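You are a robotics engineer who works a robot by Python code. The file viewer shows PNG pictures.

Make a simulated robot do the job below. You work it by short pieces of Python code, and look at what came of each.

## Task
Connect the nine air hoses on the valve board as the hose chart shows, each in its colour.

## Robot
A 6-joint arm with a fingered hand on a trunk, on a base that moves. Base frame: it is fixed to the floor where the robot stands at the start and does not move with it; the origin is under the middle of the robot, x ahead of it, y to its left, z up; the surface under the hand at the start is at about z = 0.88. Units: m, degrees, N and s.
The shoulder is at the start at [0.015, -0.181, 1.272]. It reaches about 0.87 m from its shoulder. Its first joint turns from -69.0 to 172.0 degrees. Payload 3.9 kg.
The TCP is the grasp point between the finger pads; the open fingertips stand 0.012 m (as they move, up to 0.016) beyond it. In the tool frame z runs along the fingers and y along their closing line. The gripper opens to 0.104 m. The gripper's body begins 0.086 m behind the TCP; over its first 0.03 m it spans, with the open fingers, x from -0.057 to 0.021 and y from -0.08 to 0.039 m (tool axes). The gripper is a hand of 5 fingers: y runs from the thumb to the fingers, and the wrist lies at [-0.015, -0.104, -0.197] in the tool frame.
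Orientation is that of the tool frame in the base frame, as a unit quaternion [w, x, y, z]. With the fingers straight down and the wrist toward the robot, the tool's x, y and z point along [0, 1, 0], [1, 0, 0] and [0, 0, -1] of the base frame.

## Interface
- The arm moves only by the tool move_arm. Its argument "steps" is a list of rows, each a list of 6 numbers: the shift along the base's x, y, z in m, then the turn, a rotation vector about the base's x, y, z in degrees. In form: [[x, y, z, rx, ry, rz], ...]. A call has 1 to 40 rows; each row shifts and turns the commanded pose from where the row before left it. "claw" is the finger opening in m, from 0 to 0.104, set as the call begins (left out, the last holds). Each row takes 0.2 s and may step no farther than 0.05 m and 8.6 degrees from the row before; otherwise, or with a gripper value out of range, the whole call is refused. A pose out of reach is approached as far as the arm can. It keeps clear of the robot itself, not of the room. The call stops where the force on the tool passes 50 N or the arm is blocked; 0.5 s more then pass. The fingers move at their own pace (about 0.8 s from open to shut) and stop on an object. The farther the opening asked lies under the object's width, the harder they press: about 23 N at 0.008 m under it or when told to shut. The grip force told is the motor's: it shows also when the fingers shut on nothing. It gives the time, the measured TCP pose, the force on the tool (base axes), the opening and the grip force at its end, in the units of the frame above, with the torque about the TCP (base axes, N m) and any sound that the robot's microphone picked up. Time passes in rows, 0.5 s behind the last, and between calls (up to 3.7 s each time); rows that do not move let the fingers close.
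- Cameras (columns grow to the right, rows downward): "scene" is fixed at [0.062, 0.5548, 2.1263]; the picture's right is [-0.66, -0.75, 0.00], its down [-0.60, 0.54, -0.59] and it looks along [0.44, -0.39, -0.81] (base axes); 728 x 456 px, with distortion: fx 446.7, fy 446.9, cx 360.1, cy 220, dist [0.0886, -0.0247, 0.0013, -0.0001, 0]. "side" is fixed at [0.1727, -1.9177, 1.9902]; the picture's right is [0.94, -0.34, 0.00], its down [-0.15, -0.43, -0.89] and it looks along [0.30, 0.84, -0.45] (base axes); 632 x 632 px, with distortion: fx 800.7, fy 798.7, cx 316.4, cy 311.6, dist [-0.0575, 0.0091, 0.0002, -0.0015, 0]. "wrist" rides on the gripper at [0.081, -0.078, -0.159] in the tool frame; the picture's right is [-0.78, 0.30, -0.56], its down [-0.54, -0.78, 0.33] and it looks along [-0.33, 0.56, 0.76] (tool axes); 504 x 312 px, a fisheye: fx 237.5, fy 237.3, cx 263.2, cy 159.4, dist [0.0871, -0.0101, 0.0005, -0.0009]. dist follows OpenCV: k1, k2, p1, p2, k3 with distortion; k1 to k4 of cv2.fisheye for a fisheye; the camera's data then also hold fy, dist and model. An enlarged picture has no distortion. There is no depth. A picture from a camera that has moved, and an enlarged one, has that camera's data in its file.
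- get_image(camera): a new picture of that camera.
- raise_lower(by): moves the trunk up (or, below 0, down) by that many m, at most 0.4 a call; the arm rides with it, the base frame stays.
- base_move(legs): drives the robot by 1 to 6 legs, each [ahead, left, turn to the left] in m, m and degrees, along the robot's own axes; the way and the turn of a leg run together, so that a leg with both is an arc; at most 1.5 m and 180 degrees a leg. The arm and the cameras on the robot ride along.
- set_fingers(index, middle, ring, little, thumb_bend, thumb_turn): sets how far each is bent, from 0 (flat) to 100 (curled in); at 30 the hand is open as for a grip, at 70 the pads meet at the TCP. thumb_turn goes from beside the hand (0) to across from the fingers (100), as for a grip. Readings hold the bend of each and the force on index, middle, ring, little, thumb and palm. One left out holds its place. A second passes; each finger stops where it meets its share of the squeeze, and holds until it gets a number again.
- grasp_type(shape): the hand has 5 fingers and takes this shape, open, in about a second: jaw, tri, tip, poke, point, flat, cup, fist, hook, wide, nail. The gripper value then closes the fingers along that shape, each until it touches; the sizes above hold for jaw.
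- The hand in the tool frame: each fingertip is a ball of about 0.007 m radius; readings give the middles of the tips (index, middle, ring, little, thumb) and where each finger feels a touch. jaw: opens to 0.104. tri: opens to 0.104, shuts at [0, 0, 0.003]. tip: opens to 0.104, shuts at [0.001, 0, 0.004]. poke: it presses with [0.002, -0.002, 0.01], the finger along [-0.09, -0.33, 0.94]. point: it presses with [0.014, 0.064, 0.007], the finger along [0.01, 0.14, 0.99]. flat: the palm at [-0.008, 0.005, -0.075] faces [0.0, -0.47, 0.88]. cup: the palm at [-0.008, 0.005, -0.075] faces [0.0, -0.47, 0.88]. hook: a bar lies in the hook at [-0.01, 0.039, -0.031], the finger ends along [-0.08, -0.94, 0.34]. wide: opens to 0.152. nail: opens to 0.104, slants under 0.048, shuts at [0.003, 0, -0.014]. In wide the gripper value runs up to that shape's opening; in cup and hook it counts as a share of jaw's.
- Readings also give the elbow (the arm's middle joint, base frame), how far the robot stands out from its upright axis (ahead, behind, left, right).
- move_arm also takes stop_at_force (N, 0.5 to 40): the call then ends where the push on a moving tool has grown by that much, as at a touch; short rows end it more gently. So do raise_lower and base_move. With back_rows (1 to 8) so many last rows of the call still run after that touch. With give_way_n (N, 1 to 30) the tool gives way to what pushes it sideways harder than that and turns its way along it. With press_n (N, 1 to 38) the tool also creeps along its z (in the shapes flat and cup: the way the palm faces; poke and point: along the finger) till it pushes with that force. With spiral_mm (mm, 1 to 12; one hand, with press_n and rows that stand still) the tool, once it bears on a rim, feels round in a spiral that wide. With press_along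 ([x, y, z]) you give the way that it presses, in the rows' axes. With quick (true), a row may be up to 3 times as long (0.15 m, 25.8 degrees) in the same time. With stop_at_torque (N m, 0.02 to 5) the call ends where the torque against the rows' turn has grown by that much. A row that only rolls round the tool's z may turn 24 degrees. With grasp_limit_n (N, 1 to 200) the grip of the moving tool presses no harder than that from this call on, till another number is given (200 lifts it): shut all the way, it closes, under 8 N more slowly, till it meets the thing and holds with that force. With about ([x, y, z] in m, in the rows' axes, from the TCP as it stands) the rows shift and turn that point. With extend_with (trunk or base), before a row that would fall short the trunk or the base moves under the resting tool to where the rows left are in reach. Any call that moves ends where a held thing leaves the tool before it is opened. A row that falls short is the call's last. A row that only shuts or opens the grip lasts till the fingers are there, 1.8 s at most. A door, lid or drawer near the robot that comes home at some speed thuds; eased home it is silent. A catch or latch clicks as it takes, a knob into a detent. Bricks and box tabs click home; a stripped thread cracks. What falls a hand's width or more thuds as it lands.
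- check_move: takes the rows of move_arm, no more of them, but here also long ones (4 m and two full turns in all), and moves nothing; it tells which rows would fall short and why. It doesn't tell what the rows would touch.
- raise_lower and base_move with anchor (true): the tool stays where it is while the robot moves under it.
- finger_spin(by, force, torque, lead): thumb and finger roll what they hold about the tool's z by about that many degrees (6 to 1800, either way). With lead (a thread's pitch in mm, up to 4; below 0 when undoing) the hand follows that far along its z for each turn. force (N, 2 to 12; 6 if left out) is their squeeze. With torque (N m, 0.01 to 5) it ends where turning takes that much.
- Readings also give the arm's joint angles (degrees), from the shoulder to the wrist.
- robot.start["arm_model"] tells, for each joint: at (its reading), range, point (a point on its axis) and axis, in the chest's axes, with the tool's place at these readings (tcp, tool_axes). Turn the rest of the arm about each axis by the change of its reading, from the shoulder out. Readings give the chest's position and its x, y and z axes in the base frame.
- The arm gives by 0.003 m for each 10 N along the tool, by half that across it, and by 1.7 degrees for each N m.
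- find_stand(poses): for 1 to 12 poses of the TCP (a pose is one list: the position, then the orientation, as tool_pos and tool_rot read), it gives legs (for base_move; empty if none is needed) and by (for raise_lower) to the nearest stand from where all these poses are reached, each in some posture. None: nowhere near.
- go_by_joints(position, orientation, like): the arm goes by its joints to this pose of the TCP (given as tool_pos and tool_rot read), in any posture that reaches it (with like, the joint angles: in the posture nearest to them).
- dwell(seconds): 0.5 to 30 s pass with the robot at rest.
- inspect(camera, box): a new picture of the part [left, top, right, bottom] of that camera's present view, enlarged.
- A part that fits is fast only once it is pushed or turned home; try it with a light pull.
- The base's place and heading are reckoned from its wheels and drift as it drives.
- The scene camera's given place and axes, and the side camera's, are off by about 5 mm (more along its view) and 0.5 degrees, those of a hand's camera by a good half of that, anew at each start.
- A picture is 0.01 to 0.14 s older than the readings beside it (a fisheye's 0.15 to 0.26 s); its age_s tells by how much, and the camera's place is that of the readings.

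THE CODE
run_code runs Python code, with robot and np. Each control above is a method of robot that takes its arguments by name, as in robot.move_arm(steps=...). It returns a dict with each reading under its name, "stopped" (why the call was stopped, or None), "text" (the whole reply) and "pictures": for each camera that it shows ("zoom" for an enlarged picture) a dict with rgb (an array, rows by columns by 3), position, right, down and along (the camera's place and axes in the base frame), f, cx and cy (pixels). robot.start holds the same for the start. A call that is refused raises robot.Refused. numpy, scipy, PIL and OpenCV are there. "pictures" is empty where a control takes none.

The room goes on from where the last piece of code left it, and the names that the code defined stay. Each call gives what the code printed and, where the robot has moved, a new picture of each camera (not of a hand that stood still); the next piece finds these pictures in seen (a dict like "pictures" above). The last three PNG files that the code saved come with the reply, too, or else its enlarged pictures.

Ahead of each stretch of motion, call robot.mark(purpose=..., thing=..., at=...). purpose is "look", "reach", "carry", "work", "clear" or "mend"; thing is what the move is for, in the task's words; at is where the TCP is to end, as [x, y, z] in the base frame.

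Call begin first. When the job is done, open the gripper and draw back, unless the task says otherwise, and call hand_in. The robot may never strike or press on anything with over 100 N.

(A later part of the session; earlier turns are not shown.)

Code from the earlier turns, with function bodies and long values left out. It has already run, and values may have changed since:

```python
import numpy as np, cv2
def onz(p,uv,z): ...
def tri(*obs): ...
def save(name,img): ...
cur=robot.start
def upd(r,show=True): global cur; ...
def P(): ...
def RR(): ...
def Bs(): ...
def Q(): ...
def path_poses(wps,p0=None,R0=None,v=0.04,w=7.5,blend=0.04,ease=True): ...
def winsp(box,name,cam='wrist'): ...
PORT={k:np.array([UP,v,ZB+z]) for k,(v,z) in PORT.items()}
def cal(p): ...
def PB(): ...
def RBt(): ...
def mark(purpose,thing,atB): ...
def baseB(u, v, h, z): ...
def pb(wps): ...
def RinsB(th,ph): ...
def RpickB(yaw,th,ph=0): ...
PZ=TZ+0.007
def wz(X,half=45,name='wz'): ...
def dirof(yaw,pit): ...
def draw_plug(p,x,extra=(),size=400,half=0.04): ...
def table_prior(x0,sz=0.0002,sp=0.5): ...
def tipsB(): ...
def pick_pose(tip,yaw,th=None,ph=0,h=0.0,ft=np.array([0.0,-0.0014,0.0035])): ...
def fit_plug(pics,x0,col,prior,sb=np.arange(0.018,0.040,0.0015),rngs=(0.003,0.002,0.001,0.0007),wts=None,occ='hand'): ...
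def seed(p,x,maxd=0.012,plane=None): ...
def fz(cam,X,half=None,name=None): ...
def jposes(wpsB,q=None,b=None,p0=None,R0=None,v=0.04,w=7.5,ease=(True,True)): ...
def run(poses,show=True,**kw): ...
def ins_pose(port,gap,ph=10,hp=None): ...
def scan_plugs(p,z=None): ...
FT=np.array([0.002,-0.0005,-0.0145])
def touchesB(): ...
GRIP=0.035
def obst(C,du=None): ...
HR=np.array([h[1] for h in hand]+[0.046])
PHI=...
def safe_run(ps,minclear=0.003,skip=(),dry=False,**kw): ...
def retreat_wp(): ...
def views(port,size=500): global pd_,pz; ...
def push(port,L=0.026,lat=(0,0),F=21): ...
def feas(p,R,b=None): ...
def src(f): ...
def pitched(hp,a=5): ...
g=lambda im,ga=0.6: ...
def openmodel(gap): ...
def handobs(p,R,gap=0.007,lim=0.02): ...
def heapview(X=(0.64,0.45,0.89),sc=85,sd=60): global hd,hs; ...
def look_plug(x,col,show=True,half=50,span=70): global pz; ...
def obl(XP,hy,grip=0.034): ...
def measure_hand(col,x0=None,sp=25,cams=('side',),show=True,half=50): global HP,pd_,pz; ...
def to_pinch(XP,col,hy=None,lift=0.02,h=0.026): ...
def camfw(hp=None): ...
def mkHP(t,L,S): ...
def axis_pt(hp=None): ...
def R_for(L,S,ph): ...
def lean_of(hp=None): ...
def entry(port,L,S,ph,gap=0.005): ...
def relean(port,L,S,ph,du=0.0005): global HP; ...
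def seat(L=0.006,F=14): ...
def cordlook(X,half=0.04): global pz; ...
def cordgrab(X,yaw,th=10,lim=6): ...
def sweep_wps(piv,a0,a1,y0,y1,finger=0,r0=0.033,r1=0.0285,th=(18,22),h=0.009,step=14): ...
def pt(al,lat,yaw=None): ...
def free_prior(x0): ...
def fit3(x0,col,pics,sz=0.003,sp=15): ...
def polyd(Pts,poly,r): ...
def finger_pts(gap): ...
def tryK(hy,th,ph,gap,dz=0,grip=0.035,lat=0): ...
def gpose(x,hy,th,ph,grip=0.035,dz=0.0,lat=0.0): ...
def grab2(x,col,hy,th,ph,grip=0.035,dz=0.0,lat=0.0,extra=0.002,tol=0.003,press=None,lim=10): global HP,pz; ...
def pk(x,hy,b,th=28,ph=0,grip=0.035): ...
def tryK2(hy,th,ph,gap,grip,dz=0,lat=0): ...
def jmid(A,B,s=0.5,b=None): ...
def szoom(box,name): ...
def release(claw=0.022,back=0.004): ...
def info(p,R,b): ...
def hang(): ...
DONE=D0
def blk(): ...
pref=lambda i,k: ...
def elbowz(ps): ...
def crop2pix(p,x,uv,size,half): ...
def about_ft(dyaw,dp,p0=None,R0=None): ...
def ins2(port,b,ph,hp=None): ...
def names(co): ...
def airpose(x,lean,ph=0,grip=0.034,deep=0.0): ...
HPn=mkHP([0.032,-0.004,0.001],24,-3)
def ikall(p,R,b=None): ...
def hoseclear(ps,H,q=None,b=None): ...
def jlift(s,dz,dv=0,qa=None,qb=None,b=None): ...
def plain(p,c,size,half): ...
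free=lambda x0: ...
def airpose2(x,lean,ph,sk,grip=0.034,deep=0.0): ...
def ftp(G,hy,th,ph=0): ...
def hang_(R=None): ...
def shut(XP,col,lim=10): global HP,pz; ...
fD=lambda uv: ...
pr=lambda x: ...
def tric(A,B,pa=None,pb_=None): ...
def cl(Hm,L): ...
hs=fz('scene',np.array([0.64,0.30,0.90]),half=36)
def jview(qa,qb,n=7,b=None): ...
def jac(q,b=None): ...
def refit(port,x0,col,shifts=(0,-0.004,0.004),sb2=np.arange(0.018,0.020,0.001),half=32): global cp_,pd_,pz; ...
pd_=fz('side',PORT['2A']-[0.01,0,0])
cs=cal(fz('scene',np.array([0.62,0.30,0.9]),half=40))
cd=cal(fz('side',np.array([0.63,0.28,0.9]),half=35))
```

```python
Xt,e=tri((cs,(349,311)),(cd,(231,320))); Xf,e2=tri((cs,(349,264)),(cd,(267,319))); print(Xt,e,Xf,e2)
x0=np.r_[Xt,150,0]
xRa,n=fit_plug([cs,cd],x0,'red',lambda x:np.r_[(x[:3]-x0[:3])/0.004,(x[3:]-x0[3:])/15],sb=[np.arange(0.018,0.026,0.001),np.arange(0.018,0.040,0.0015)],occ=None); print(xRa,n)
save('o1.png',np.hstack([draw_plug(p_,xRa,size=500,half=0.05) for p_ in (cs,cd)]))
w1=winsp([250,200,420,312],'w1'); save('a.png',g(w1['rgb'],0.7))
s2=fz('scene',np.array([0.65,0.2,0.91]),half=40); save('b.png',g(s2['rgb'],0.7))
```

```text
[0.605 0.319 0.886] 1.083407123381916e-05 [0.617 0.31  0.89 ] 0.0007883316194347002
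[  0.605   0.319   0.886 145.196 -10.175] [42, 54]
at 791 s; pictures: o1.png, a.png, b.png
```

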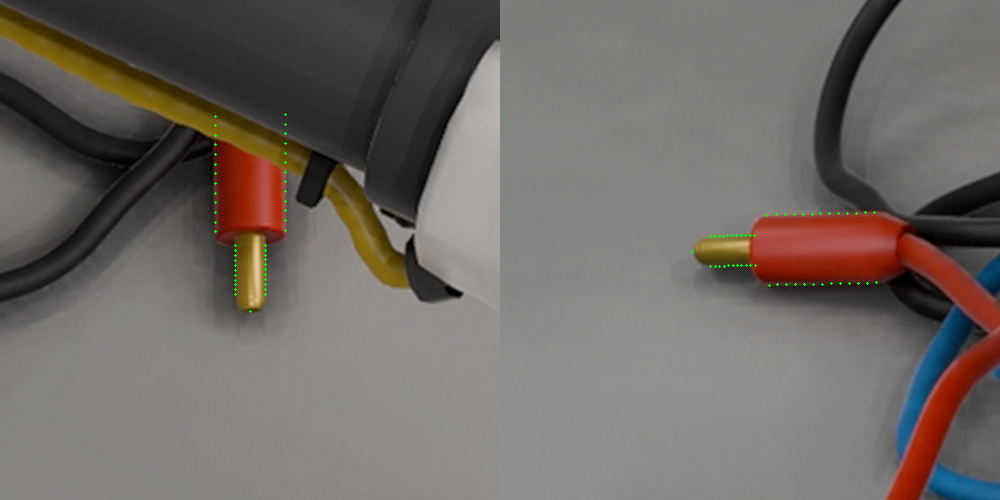

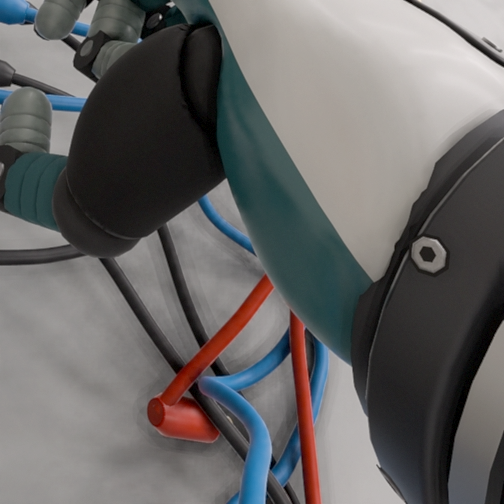

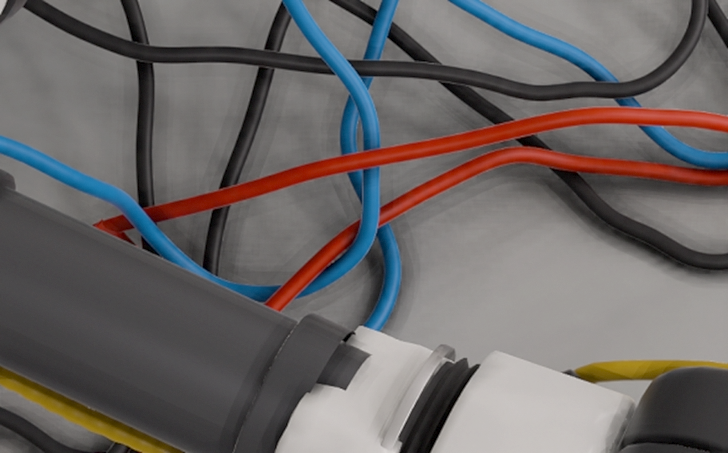

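```python
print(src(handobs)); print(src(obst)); print(look_plug)
print(hang_(),Q())
for bb in [(0.085,0.31,33),(0.10,0.31,45),(0.12,0.28,50),(0.12,0.22,55),(0.15,0.2,60),(0.12,0.15,55),(0.15,0.12,65),(0.18,0.15,70)]:
    b=baseB(*bb,1.346)
    print(bb,[(hy,pk(xRa,hy,b)) for hy in (115,125,135,145)],'P',[(ph,ins2('P',b,ph)) for ph in (-10,0,10)])
```

```text
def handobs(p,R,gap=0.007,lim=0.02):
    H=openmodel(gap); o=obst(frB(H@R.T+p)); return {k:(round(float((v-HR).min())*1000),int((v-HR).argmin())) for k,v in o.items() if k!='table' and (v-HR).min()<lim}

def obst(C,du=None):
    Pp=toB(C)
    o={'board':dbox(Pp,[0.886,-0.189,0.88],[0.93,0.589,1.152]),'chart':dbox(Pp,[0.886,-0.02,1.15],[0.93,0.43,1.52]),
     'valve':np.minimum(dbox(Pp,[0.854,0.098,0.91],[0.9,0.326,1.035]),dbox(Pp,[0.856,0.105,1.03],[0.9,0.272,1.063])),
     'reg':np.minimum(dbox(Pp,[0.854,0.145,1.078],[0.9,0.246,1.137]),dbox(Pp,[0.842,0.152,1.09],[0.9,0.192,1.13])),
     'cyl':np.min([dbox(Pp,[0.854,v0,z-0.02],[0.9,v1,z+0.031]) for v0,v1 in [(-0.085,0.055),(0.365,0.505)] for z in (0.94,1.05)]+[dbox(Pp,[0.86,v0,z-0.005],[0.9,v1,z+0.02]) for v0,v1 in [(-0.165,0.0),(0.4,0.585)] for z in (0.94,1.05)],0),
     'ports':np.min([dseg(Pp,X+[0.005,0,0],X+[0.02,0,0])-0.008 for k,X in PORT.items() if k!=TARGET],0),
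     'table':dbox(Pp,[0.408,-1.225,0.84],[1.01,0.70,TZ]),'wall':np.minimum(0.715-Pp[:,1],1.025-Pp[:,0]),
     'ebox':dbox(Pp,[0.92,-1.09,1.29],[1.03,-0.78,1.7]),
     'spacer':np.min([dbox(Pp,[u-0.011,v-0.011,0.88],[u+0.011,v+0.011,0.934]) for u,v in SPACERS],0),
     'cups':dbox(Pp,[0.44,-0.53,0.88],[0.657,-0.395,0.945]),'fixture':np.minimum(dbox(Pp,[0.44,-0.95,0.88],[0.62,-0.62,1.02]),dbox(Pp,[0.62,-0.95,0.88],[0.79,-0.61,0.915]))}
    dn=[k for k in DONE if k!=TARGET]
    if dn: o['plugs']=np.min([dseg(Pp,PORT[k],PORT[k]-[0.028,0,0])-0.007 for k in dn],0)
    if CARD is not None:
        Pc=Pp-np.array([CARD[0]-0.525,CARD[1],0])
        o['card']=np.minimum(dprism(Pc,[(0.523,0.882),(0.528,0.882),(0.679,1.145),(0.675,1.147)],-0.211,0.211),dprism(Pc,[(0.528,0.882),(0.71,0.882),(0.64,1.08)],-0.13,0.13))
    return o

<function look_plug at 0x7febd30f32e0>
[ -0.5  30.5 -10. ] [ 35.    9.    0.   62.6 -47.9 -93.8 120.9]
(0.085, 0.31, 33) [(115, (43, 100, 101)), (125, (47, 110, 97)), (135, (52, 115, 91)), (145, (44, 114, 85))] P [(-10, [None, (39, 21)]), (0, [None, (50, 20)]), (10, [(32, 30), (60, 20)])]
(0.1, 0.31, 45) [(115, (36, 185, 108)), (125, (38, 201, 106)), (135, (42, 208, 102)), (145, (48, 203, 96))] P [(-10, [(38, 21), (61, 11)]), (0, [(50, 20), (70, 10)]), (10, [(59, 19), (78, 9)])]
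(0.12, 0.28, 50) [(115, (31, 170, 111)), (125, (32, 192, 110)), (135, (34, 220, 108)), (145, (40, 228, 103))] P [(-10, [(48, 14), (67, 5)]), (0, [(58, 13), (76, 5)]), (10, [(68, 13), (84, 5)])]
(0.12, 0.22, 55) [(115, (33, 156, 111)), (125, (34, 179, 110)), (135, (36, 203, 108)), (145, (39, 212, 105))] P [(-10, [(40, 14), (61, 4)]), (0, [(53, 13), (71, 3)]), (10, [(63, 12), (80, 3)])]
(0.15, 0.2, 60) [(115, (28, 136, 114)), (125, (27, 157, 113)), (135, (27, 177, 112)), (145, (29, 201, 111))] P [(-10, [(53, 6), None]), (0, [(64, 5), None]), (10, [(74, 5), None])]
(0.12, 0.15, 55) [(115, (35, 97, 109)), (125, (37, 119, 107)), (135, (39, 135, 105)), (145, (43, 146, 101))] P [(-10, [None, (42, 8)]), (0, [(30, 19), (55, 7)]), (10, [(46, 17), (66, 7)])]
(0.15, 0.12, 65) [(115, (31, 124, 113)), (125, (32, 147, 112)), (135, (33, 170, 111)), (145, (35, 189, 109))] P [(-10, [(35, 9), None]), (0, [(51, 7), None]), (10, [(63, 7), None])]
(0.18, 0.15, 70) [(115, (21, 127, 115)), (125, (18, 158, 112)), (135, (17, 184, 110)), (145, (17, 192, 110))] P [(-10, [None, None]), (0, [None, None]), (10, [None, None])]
at 791 s; pictures: none, as the robot has not moved
```

```python
for hy in (125,135,145):
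    p_,R_=gpose(xRa,hy,28,0,0.035); print(hy,ikall(p_,R_),ikall(p_,R_,baseB(0.10,0.31,41,1.346)))
p_,R_=gpose(xRa,140,28,0,0.035); qh=feas(p_+[0,0,0.05],R_); jview(Q(),qh,9)
print(robot.start['arm_model']['joints'] if 'joints' in robot.start['arm_model'] else robot.start['arm_model'])
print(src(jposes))
```

```text
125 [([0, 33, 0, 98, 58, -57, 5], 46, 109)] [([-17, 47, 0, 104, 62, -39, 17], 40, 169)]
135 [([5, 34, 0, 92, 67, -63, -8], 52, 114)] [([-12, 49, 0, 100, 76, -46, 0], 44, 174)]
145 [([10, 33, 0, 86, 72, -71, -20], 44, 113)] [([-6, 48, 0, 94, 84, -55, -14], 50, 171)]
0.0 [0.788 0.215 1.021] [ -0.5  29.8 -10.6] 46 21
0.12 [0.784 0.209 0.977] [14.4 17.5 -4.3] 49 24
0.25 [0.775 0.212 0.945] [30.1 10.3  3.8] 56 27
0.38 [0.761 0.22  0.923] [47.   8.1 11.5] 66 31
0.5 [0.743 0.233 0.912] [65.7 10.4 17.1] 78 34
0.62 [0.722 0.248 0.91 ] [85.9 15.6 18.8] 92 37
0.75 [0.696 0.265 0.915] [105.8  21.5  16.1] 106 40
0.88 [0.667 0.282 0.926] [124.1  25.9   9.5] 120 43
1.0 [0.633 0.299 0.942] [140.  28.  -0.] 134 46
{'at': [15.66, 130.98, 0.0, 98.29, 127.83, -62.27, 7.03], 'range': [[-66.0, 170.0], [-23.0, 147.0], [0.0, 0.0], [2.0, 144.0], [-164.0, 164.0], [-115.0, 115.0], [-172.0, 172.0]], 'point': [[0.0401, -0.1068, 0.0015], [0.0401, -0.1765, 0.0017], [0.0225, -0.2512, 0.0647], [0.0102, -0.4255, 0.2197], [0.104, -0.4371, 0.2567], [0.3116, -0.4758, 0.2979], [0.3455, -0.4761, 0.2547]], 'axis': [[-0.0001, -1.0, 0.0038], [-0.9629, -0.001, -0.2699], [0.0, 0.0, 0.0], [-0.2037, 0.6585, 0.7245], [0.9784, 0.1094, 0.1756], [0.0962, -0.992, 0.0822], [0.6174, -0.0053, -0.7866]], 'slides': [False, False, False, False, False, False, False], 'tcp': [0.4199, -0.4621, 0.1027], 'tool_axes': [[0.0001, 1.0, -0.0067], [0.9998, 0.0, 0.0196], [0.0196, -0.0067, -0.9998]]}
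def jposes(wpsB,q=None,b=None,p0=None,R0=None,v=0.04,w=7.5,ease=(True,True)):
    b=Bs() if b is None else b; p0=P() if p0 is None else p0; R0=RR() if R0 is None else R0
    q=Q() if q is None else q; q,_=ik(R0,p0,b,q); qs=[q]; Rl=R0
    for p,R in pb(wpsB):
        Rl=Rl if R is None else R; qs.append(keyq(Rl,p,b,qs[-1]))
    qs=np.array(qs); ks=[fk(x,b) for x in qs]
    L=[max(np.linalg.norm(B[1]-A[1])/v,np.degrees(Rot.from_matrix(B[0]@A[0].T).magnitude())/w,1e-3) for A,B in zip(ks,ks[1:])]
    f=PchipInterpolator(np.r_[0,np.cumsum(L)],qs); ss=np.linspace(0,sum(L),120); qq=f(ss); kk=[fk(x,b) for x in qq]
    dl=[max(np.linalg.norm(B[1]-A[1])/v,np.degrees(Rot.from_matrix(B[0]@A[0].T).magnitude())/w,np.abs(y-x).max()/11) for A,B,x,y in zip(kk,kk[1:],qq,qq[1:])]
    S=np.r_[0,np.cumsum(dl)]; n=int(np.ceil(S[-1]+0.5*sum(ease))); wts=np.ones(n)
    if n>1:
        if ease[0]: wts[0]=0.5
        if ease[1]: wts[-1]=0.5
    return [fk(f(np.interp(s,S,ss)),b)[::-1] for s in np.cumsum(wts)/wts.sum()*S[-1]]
at 791 s; pictures: none, as the robot has not moved
```

```python
TARGET='P'; print(HPn)
for L in (22,28,34):
    hp=pitched(HPn,np.degrees(np.arctan2(HPn[1][2],HPn[1][0]))-L)
    print(L,[(ph,handobs(*ins_pose('P',-0.019,ph,hp=hp)),ins2('P',Bs(),ph,hp=hp)) for ph in (-8,0,8,16,24)])
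TARGET=None
w=[ftp((0.73,0.235,1.04),25,22,-4),ftp((0.665,0.275,1.015),90,20,5),ftp((0.633,0.299,0.965),135,28,0)]
ps=jposes(w); safe_run(ps,dry=True)
```

```text
(array([ 0.032, -0.004,  0.001]), array([ 0.912, -0.052,  0.406]))
22 [(-8, {'board': (16, 28), 'ports': (13, 17), 'plugs': (7, 1)}, [None, (42, 20)]), (0, {'board': (16, 28), 'chart': (17, 28), 'ports': (11, 17), 'plugs': (14, 1)}, [None, (51, 19)]), (8, {'board': (16, 28), 'chart': (16, 28), 'ports': (11, 17)}, [(29, 27), (58, 18)]), (16, {'board': (16, 28), 'chart': (16, 28), 'ports': (12, 17), 'plugs': (18, 18)}, [(40, 29), (65, 18)]), (24, {'board': (17, 28), 'chart': (16, 28), 'ports': (15, 17), 'plugs': (14, 18)}, [(47, 28), (71, 18)])]
28 [(-8, {'ports': (15, 17), 'plugs': (16, 1)}, [None, (46, 22)]), (0, {'ports': (13, 17)}, [(25, 23), (54, 22)]), (8, {'ports': (13, 17)}, [(37, 29), (61, 22)]), (16, {'ports': (15, 17), 'plugs': (18, 18)}, [(45, 30), (68, 21)]), (24, {'ports': (17, 17), 'plugs': (14, 20)}, [(52, 31), (73, 21)])]
34 [(-8, {'ports': (17, 18)}, [(17, 15), (49, 22)]), (0, {'ports': (16, 17)}, [(31, 26), (57, 23)]), (8, {'ports': (16, 17)}, [(41, 28), (63, 25)]), (16, {'ports': (17, 17), 'plugs': (17, 20)}, [(49, 30), (69, 25)]), (24, {'ports': (20, 17), 'plugs': (13, 20)}, [(55, 32), (75, 25)])]
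  sim 20 rows ok True margin 18 maxstep 10 q [  3.  42.   0. 104.  69. -66.   3.] {'plugs': (0.05, 0, 18)}
    (0.77,0.22,1.03) (0.72,0.24,1.02) (0.70,0.24,1.00) (0.68,0.26,1.00) (0.66,0.29,1.00) (0.64,0.30,0.98) (0.63,0.30,0.95)
NOT RUN True {} every row is in reach
at 791 s; pictures: scene, wrist, side
```

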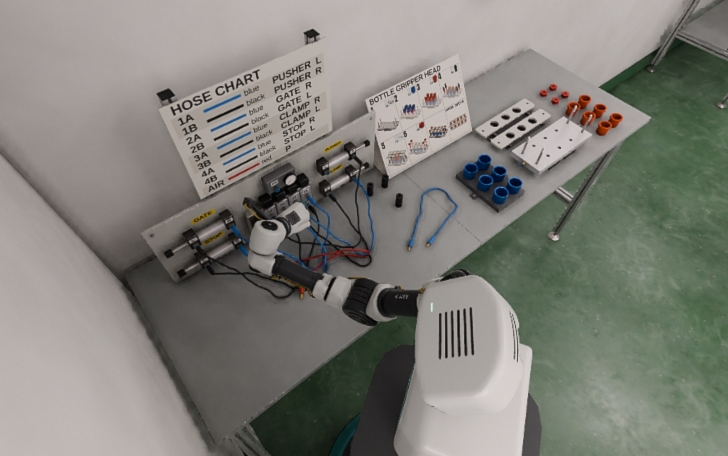

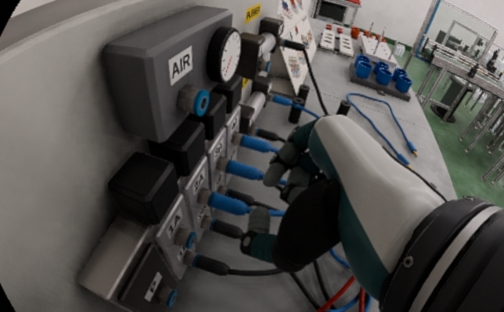

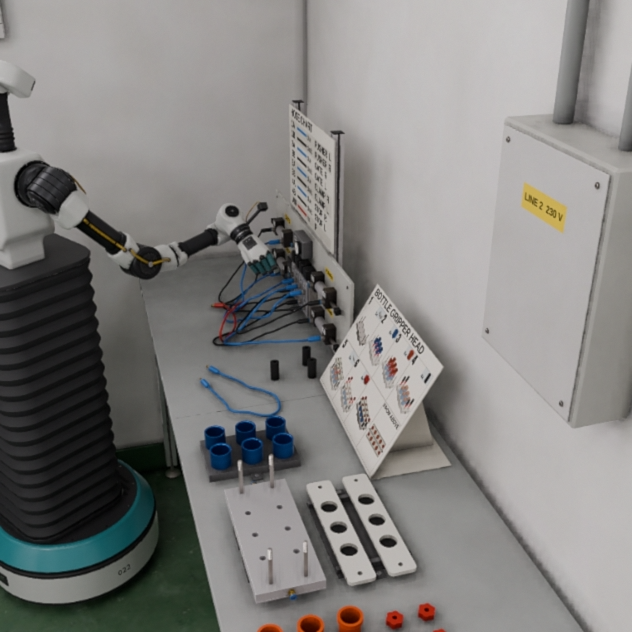

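```python
PHI['P']=12
mark('reach','red hose end',gpose(xRa,140,28,0,0.035)[0])
safe_run(ps+ps[-1:],claw=0.022)
pz=wz(np.array([0.635,0.30,0.89]),half=55); save('a.png',g(pz['rgb'],0.7))
cs=cal(fz('scene',np.array([0.63,0.30,0.9]),half=40)); cd=cal(fz('side',np.array([0.63,0.28,0.9]),half=35))
save('b.png',g(cs['rgb'],0.7)); save('c.png',g(cd['rgb'],0.7))
```

```text
sim 21 rows ok True margin 18 maxstep 10 q [  3.  42.   0. 104.  69. -66.   3.] {'plugs': (0.05, 0, 18)}
    (0.75,0.23,1.03) (0.71,0.24,1.01) (0.69,0.25,1.00) (0.67,0.27,1.00) (0.65,0.29,0.99) (0.63,0.30,0.97) (0.63,0.30,0.95)
t 795.7 p [0.648, 0.249, 0.9496] F [0.4, -0.2, -0.6] T [0.0, 0.02, 0.0] gap 0.0215 grip 0.1 q [4.2, 39.9, 0.0, 102.8, 67.9, -67.2, 3.6] | stop: None ["joints allow a turn about the tool's z of: [90.0, -80.0]"]
at 796 s; pictures: scene, wrist, side, a.png, b.png, c.png
```

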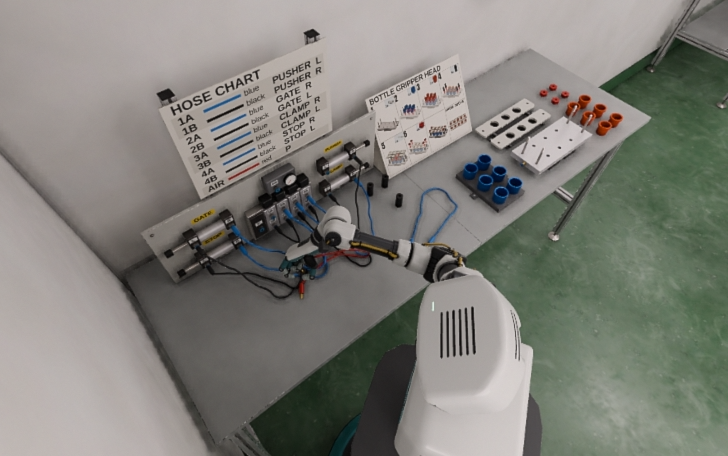

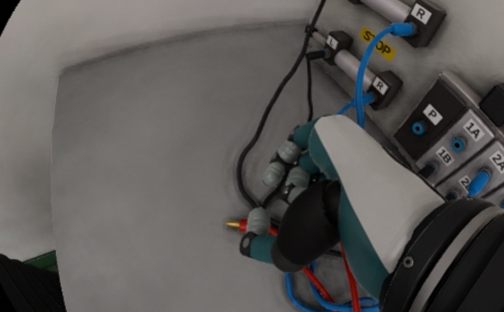

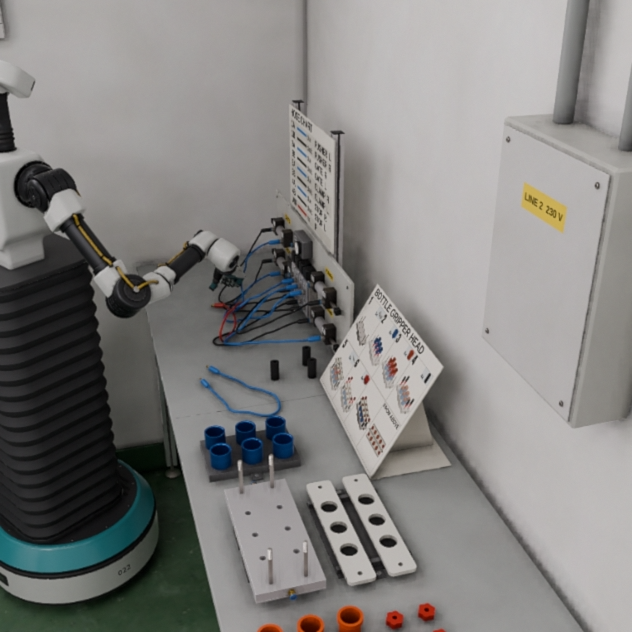

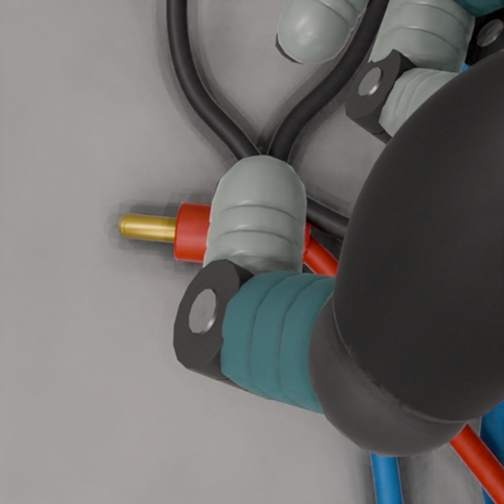

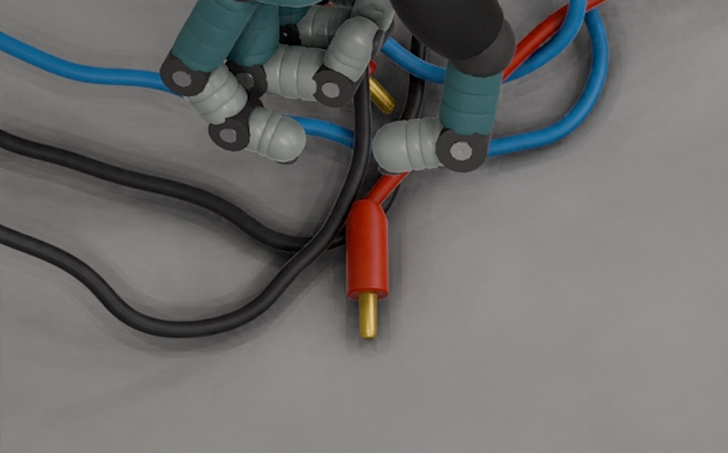

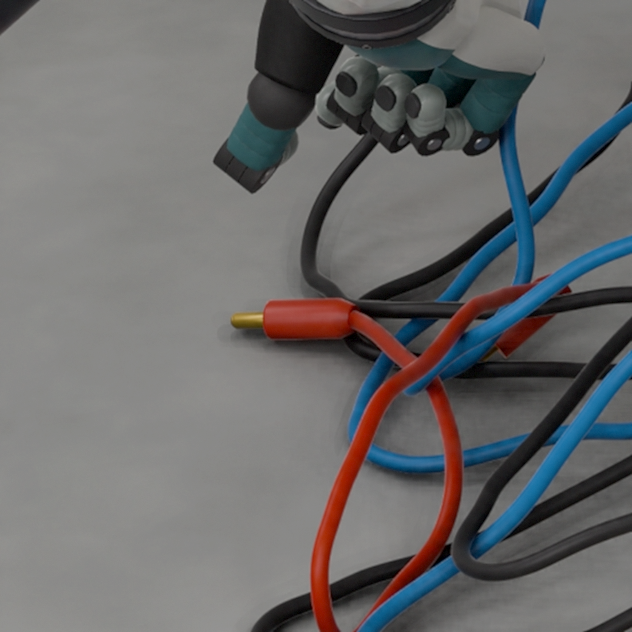

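```python
XP=look_plug(xRa,'red'); print(XP)
xT=np.array([0.535,0.368,0.889,138,0])
print(pk(xT,138,Bs()),pk(xT,138,Bs(),th=12),pk(xRa,150,Bs(),th=12,grip=0.022))
H=openmodel(0.022)
for th in (5,12,20,28):
    R_=RpickB(0,th,0); W=(H-FT)@R_.T; lo=W[:,2]-HR; o=np.argsort(lo)[:7]
    print(th,[(int(i),(W[i,:2]*1000).round().astype(int).tolist(),round(lo[i]*1000)) for i in o])
Kp=tric([(360,100),(362,160),(345,205),(320,243),(290,275),(250,310),(200,328),(150,325)],[(470,310),(400,310),(350,305),(325,290),(310,265),(315,220),(340,175)]); print(Kp.round(3))
```

```text
plug not found
[  0.605   0.319   0.886 145.196 -10.175]
(39, 77, 105) (33, 37, 111) (44, 91, 97)
5 [(15, [-1, 40], -2), (18, [2, -33], 1), (21, [-13, -11], 5), (24, [-31, -9], 9), (20, [-14, -31], 11), (14, [-3, 41], 13), (23, [-32, -28], 13)]
12 [(15, [-2, 40], -2), (18, [1, -33], 1), (21, [-15, -10], 3), (24, [-33, -8], 6), (20, [-16, -30], 9), (23, [-35, -27], 9), (27, [-47, -3], 12)]
20 [(15, [-3, 40], -2), (24, [-35, -8], 1), (21, [-17, -10], 1), (18, [0, -33], 1), (23, [-37, -27], 4), (27, [-50, -3], 5), (26, [-55, -20], 6)]
28 [(24, [-36, -8], -4), (15, [-4, 40], -3), (27, [-51, -4], -2), (26, [-56, -20], -2), (21, [-18, -10], -1), (23, [-38, -28], -1), (18, [-1, -33], 1)]
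[[0.673 0.274 0.902 0.   ]
 [0.655 0.286 0.899 0.   ]
 [0.646 0.299 0.895 0.   ]
 [0.642 0.313 0.891 0.   ]
 [0.638 0.327 0.891 0.   ]
 [0.638 0.344 0.886 0.   ]
 [0.641 0.362 0.89  0.   ]
 [0.647 0.375 0.899 0.   ]]
at 796 s; pictures: o1.png
```

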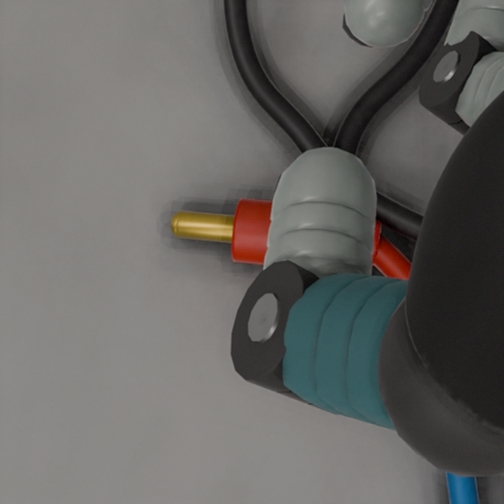

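```python
pz=wz(np.array([0.62,0.31,0.89]),half=40)
xw,n=fit_plug([cal(pz)],xRa,'red',lambda x:np.r_[(x[:2]-xRa[:2])/0.01,(x[2]-xRa[2])/0.0002,(x[3]-xRa[3])/3,(x[4]-xRa[4])/1],sb=np.arange(0.017,0.024,0.001),rngs=(0.004,0.003,0.002,0.001))
print(((xw-xRa)[:3]*1000).round(1),xw,n)
save('o1.png',np.hstack([draw_plug(cal(pz),x_,size=500,half=0.04) for x_ in (xRa,xw)]))
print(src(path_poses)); print(GRIP)
```

```text
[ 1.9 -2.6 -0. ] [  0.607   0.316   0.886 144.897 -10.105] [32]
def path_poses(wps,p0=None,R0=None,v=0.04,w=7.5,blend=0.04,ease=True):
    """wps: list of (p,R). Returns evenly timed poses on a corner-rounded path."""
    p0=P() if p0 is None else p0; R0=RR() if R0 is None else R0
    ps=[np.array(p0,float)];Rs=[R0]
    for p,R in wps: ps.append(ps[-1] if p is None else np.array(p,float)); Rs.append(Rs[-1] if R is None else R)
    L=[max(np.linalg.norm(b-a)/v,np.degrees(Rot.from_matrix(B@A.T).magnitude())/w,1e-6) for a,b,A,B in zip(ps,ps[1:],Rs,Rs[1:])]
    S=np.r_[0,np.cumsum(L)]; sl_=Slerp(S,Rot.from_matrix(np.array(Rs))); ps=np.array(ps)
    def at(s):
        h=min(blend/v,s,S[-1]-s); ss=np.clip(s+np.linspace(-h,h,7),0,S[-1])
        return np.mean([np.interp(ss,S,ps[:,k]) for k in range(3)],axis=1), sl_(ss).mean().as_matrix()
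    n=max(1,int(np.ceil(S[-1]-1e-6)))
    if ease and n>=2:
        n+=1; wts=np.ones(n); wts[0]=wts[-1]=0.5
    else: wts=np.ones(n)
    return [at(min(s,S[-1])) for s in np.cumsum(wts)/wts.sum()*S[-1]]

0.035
at 796 s; pictures: o1.png
```

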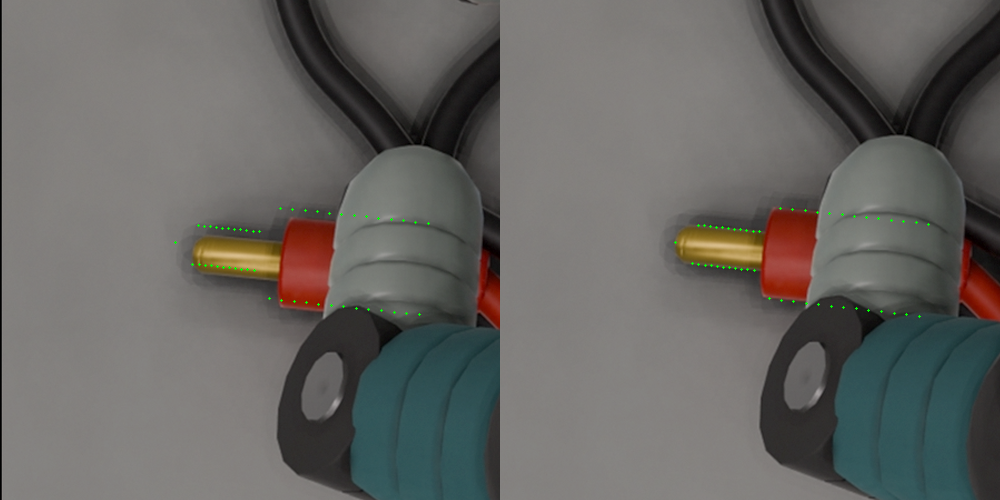

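```python
G=xw[:3]-0.0255*dirof(xw[3],0); G[2]=PZ
pg,Rg=ftp(G,160,12,-3); print(ikall(pg,Rg))
a=jposes([(pg+[0,0,0.03],Rg),(pg+[0,0,0.014],Rg)],v=0.025,ease=(True,False))
b=path_poses(pb([(pg-[0,0,0.003],Rg)]),p0=a[-1][0],R0=a[-1][1],v=0.005,ease=False)
mark('reach','red hose end',pg)
if safe_run(a,skip=('table',)):
    run(b,stop_at_force=3)
print('err',((PB()-pg)*1000).round(1),tipsB()[[0,4]].round(4),touchesB())
pz=wz(np.array([0.62,0.31,0.89]),half=60); save('a.png',g(pz['rgb'],0.7))
cs=cal(fz('scene',np.array([0.63,0.31,0.9]),half=30)); save('b.png',g(cs['rgb'],0.7))
```

```text
[([8, 31, 0, 92, 64, -73, -35], 42, 102)]
  sim 6 rows ok True margin 41 maxstep 8 q [  8.  32.   0.  94.  64. -74. -33.] {}
    (0.63,0.30,0.94) (0.63,0.30,0.89)
t 797.4 p [0.6432, 0.2457, 0.8878] F [0.4, -0.6, -0.3] T [0.02, -0.01, 0.0] gap 0.0215 grip 0.0 q [7.9, 31.5, 0.0, 94.1, 63.4, -74.0, -33.1] | stop: None ["joints allow a turn about the tool's z of: [150.0, -70.0]"]
t 798.9 p [0.6456, 0.2496, 0.876] F [-0.6, -0.3, 0.8] T [0.04, -0.07, -0.02] gap 0.0224 grip 0.1 q [8.6, 30.0, 0.0, 91.7, 62.6, -73.6, -34.9] | stop: stopped in row 4: the force on the tool changed by as much as was asked; the commanded pose now lies on the row's line, as far along as the tool got ["joints allow a turn about the tool's z of: [160.0, -80.0]", "stopped in row 4: the force on the tool changed by as much as was asked; the commanded pose now lies on the row's line, as far along as the tool got"]
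err [1.2 2.  3.4] [[0.635 0.321 0.893]
 [0.621 0.286 0.892]] []
at 799 s; pictures: scene, wrist, side, a.png, b.png
```

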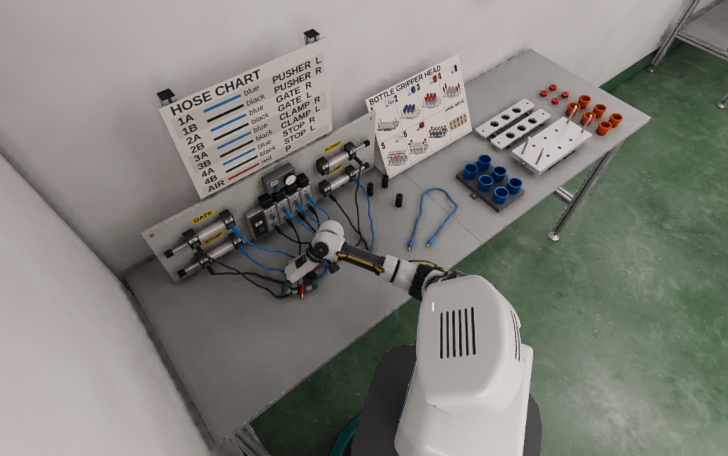

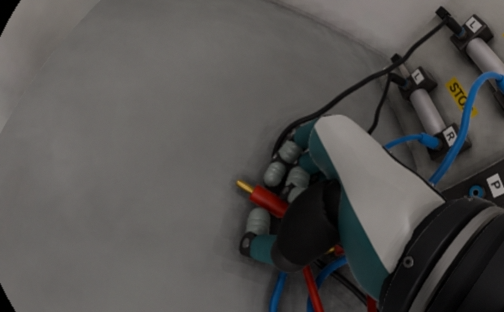

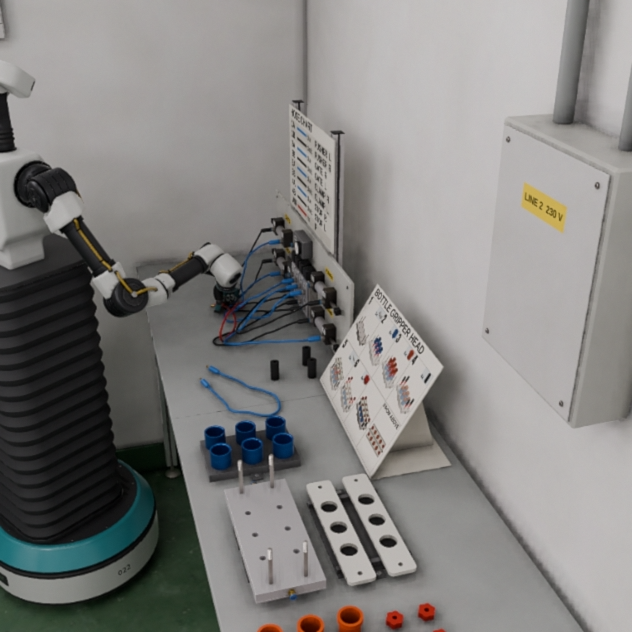

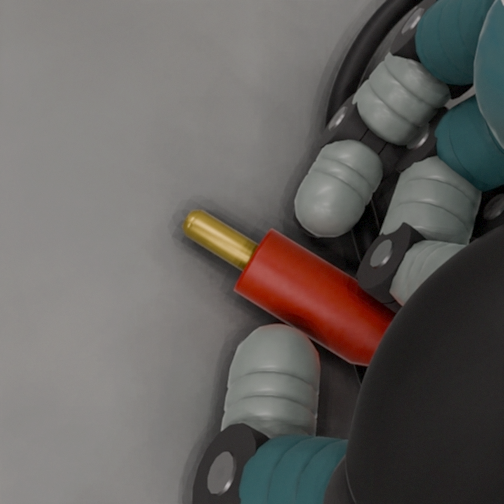

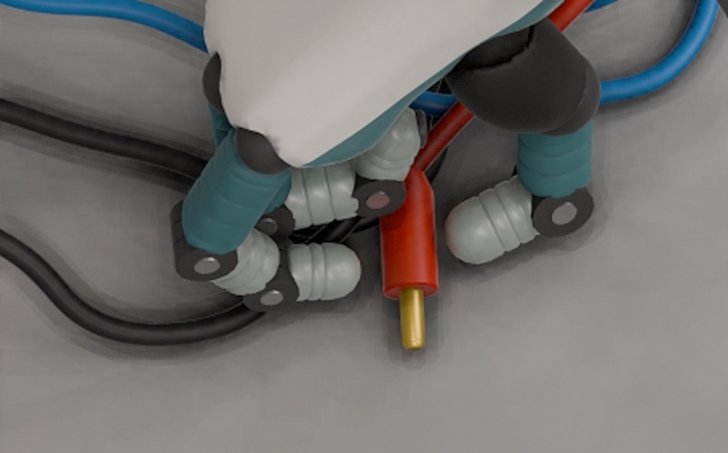

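```python
upd(robot.move_arm(steps=[[0]*6]*6,claw=0.0,grasp_limit_n=8,press_n=3.5,press_along=[0,0,-1]))
print(touchesB(),cur['finger forces'],tipsB()[[0,4]].round(4))
pz=wz(np.array([0.62,0.31,0.89]),half=60); save('a.png',g(pz['rgb'],0.7))
cs=cal(fz('scene',np.array([0.63,0.31,0.9]),half=30)); save('b.png',g(cs['rgb'],0.7))
```

```text
t 801.5 p [0.6448, 0.2496, 0.8738] F [0.1, 1.3, 4.0] T [0.07, -0.05, 0.01] gap 0.0095 grip 8.0 q [8.5, 29.9, 0.0, 91.5, 62.6, -73.4, -35.0] | stop: None ['mean force: [0.03, 1.21, 3.84]', 'touch: [[0.0044, 0.0069, -0.0133], -, -, -, [0.0022, -0.0071, -0.0161]]', "joints allow a turn about the tool's z of: [160.0, -80.0]"]
[array([0.628, 0.311, 0.89 ]), None, None, None, array([0.626, 0.297, 0.891])] [5.4, 0.1, 0.0, 0.0, 6.3, 0.0] [[0.631 0.315 0.89 ]
 [0.624 0.292 0.891]]
at 802 s; pictures: scene, wrist, side, a.png, b.png
```

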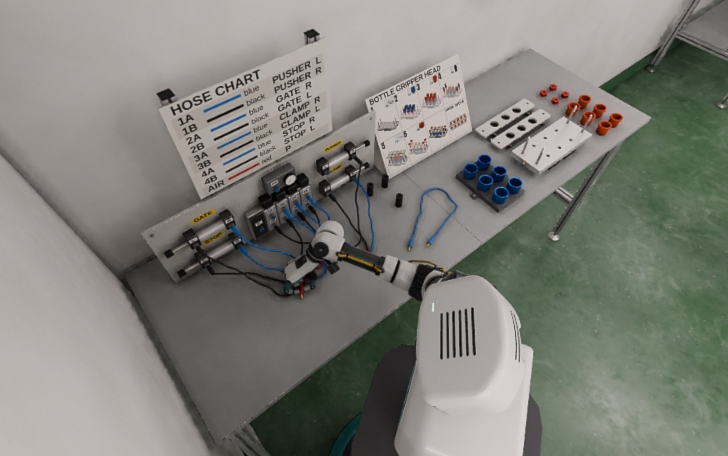

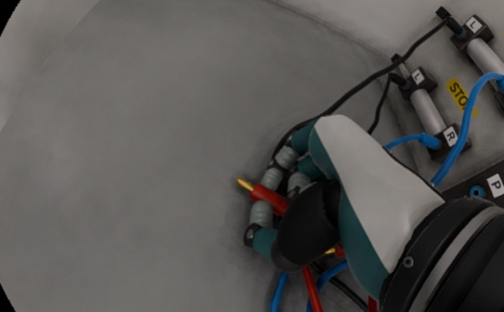

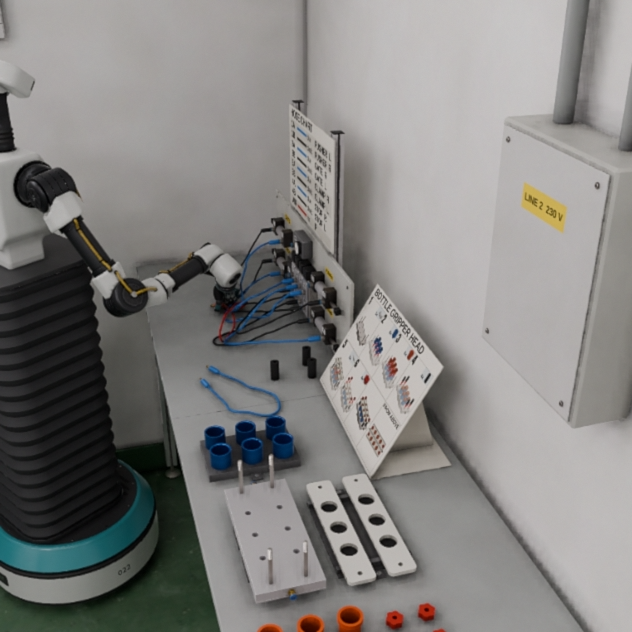

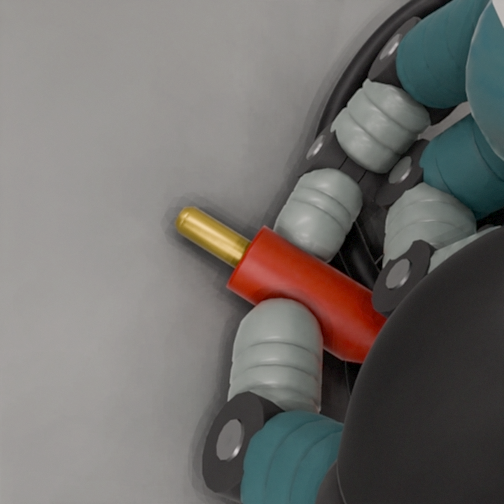

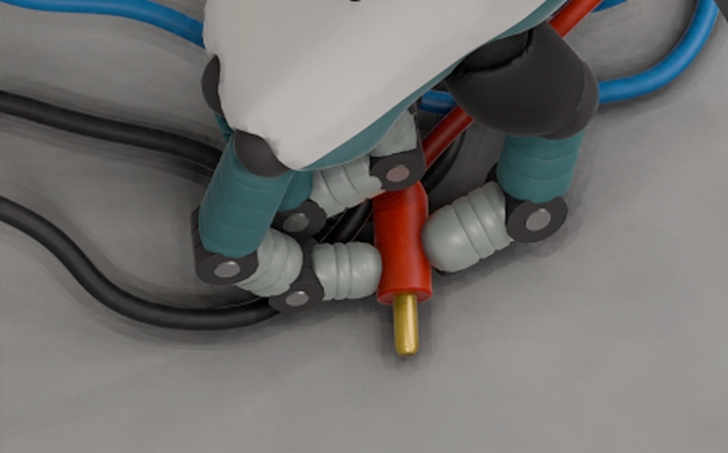

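```python
G0=PB()+RBt()@FT
w=[ftp(G0+[-0.003,0.002,0.016],160,12,-2),ftp((0.575,0.345,0.905),150,16,0),ftp((0.555,0.365,0.8895),146,18,0)]
mark('carry','red hose end to the clear table',w[-1][0])
ps=jposes(w,v=0.025); safe_run(ps+ps[-1:],skip=('table',))
print(touchesB(),cur['finger forces'],tipsB()[[0,4]].round(4))
pz=wz(PB()+RBt()@FT,half=60); save('c.png',g(pz['rgb'],0.7)); heapview([0.62,0.27,0.9],60,50)
```

```text
sim 7 rows ok True margin 37 maxstep 7 q [  1.  17.   0. 107.  44. -74. -12.] {}
    (0.62,0.31,0.89) (0.58,0.35,0.89) (0.55,0.37,0.88)
t 803.1 p [0.5752, 0.3161, 0.8741] F [0.0, -0.6, 0.3] T [0.0, 0.04, -0.01] gap 0.009 grip 7.6 q [0.9, 16.4, 0.0, 105.8, 43.2, -75.4, -12.3] | stop: None ['touch: [[0.0041, 0.0061, -0.0133], -, -, -, [0.0005, -0.0068, -0.0156]]', "joints allow a turn about the tool's z of: [40.0, -80.0]"]
[array([0.556, 0.371, 0.89 ]), None, None, None, array([0.553, 0.358, 0.891])] [6.7, 0.0, 0.1, 0.0, 6.7, 0.0] [[0.56  0.374 0.89 ]
 [0.548 0.353 0.892]]
at 804 s; pictures: scene, wrist, side, c.png, a.png, b.png
```

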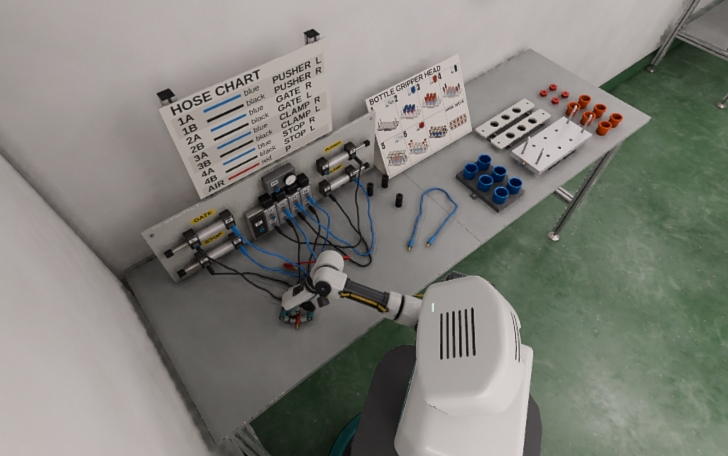

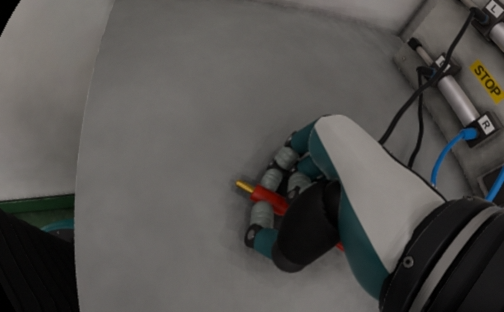

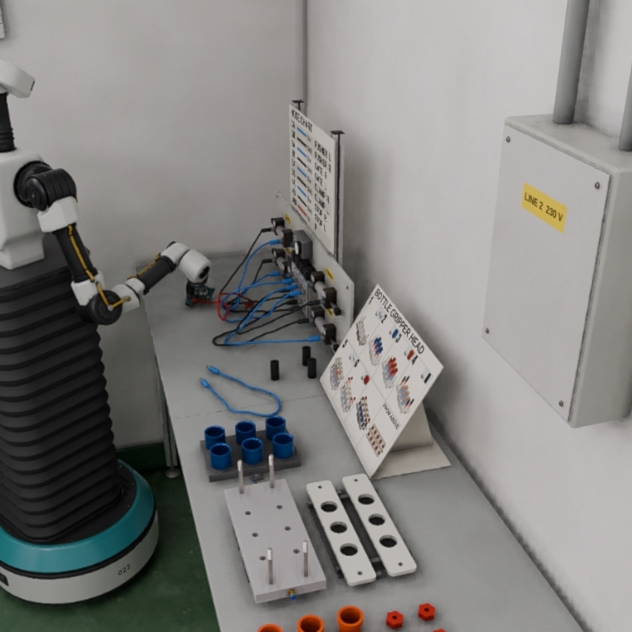

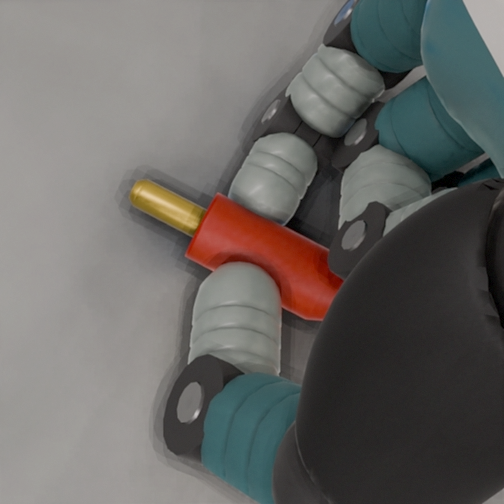

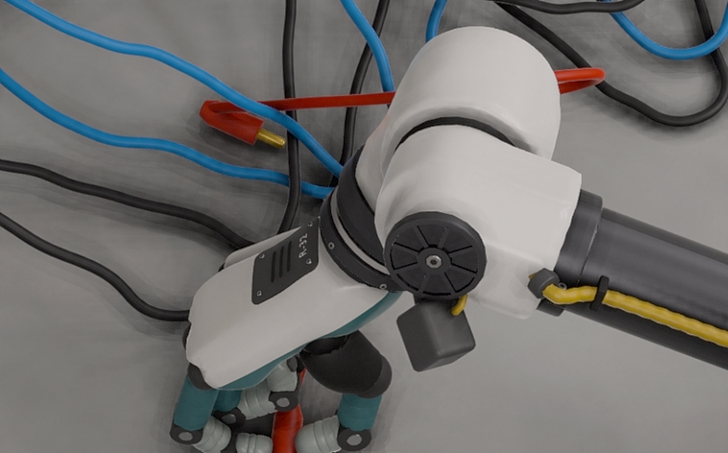

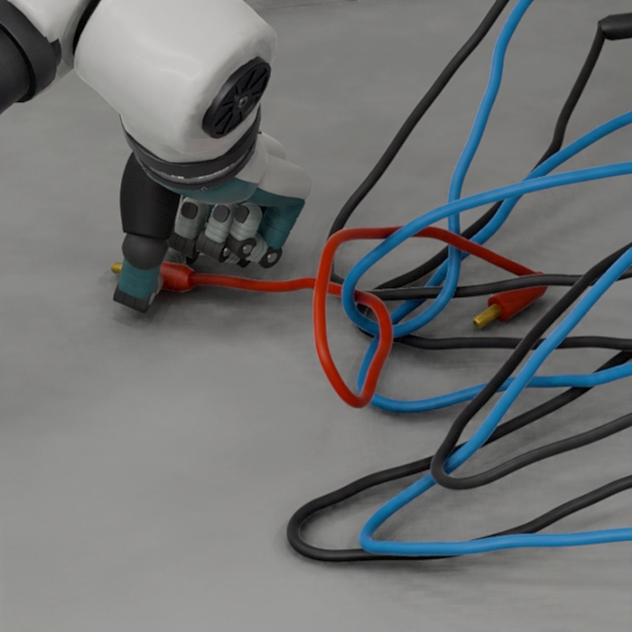

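```python
x0=np.r_[0.538,0.383,PZ,133,0]
x0,ok=seed(cal(pz),x0,plane=[0,0,1]); xp,n=fit_plug([cal(pz)],x0,'red',table_prior(x0)); print(xp,n)
ph_,Rh_=gpose(xp,xp[3],28,0,0.036)
mark('reach','red hose end',ph_)
ps=path_poses(pb([(ph_+[0,0,0.014],Rh_)]),v=0.008,w=5,ease=False)
run([(P(),RR())]*2+ps+ps[-1:],claw=0.022)
XP=look_plug(xp,'red'); print(XP)
```

```text
[  0.546   0.376   0.889 127.07    0.003] [10]
t 806.4 p [0.588, 0.3015, 0.8867] F [0.7, 0.1, 0.4] T [0.03, -0.01, 0.03] gap 0.0232 grip 0.1 q [-4.9, 22.7, 0.0, 108.9, 46.0, -63.1, 9.2] | stop: None ['touch: [[-0.0012, 0.0138, -0.0077], -, -, -, -]', "joints allow a turn about the tool's z of: [100.0, -110.0]"]
plug not found
[  0.546   0.376   0.889 127.07    0.003]
at 806 s; pictures: scene, wrist, side, o1.png
```

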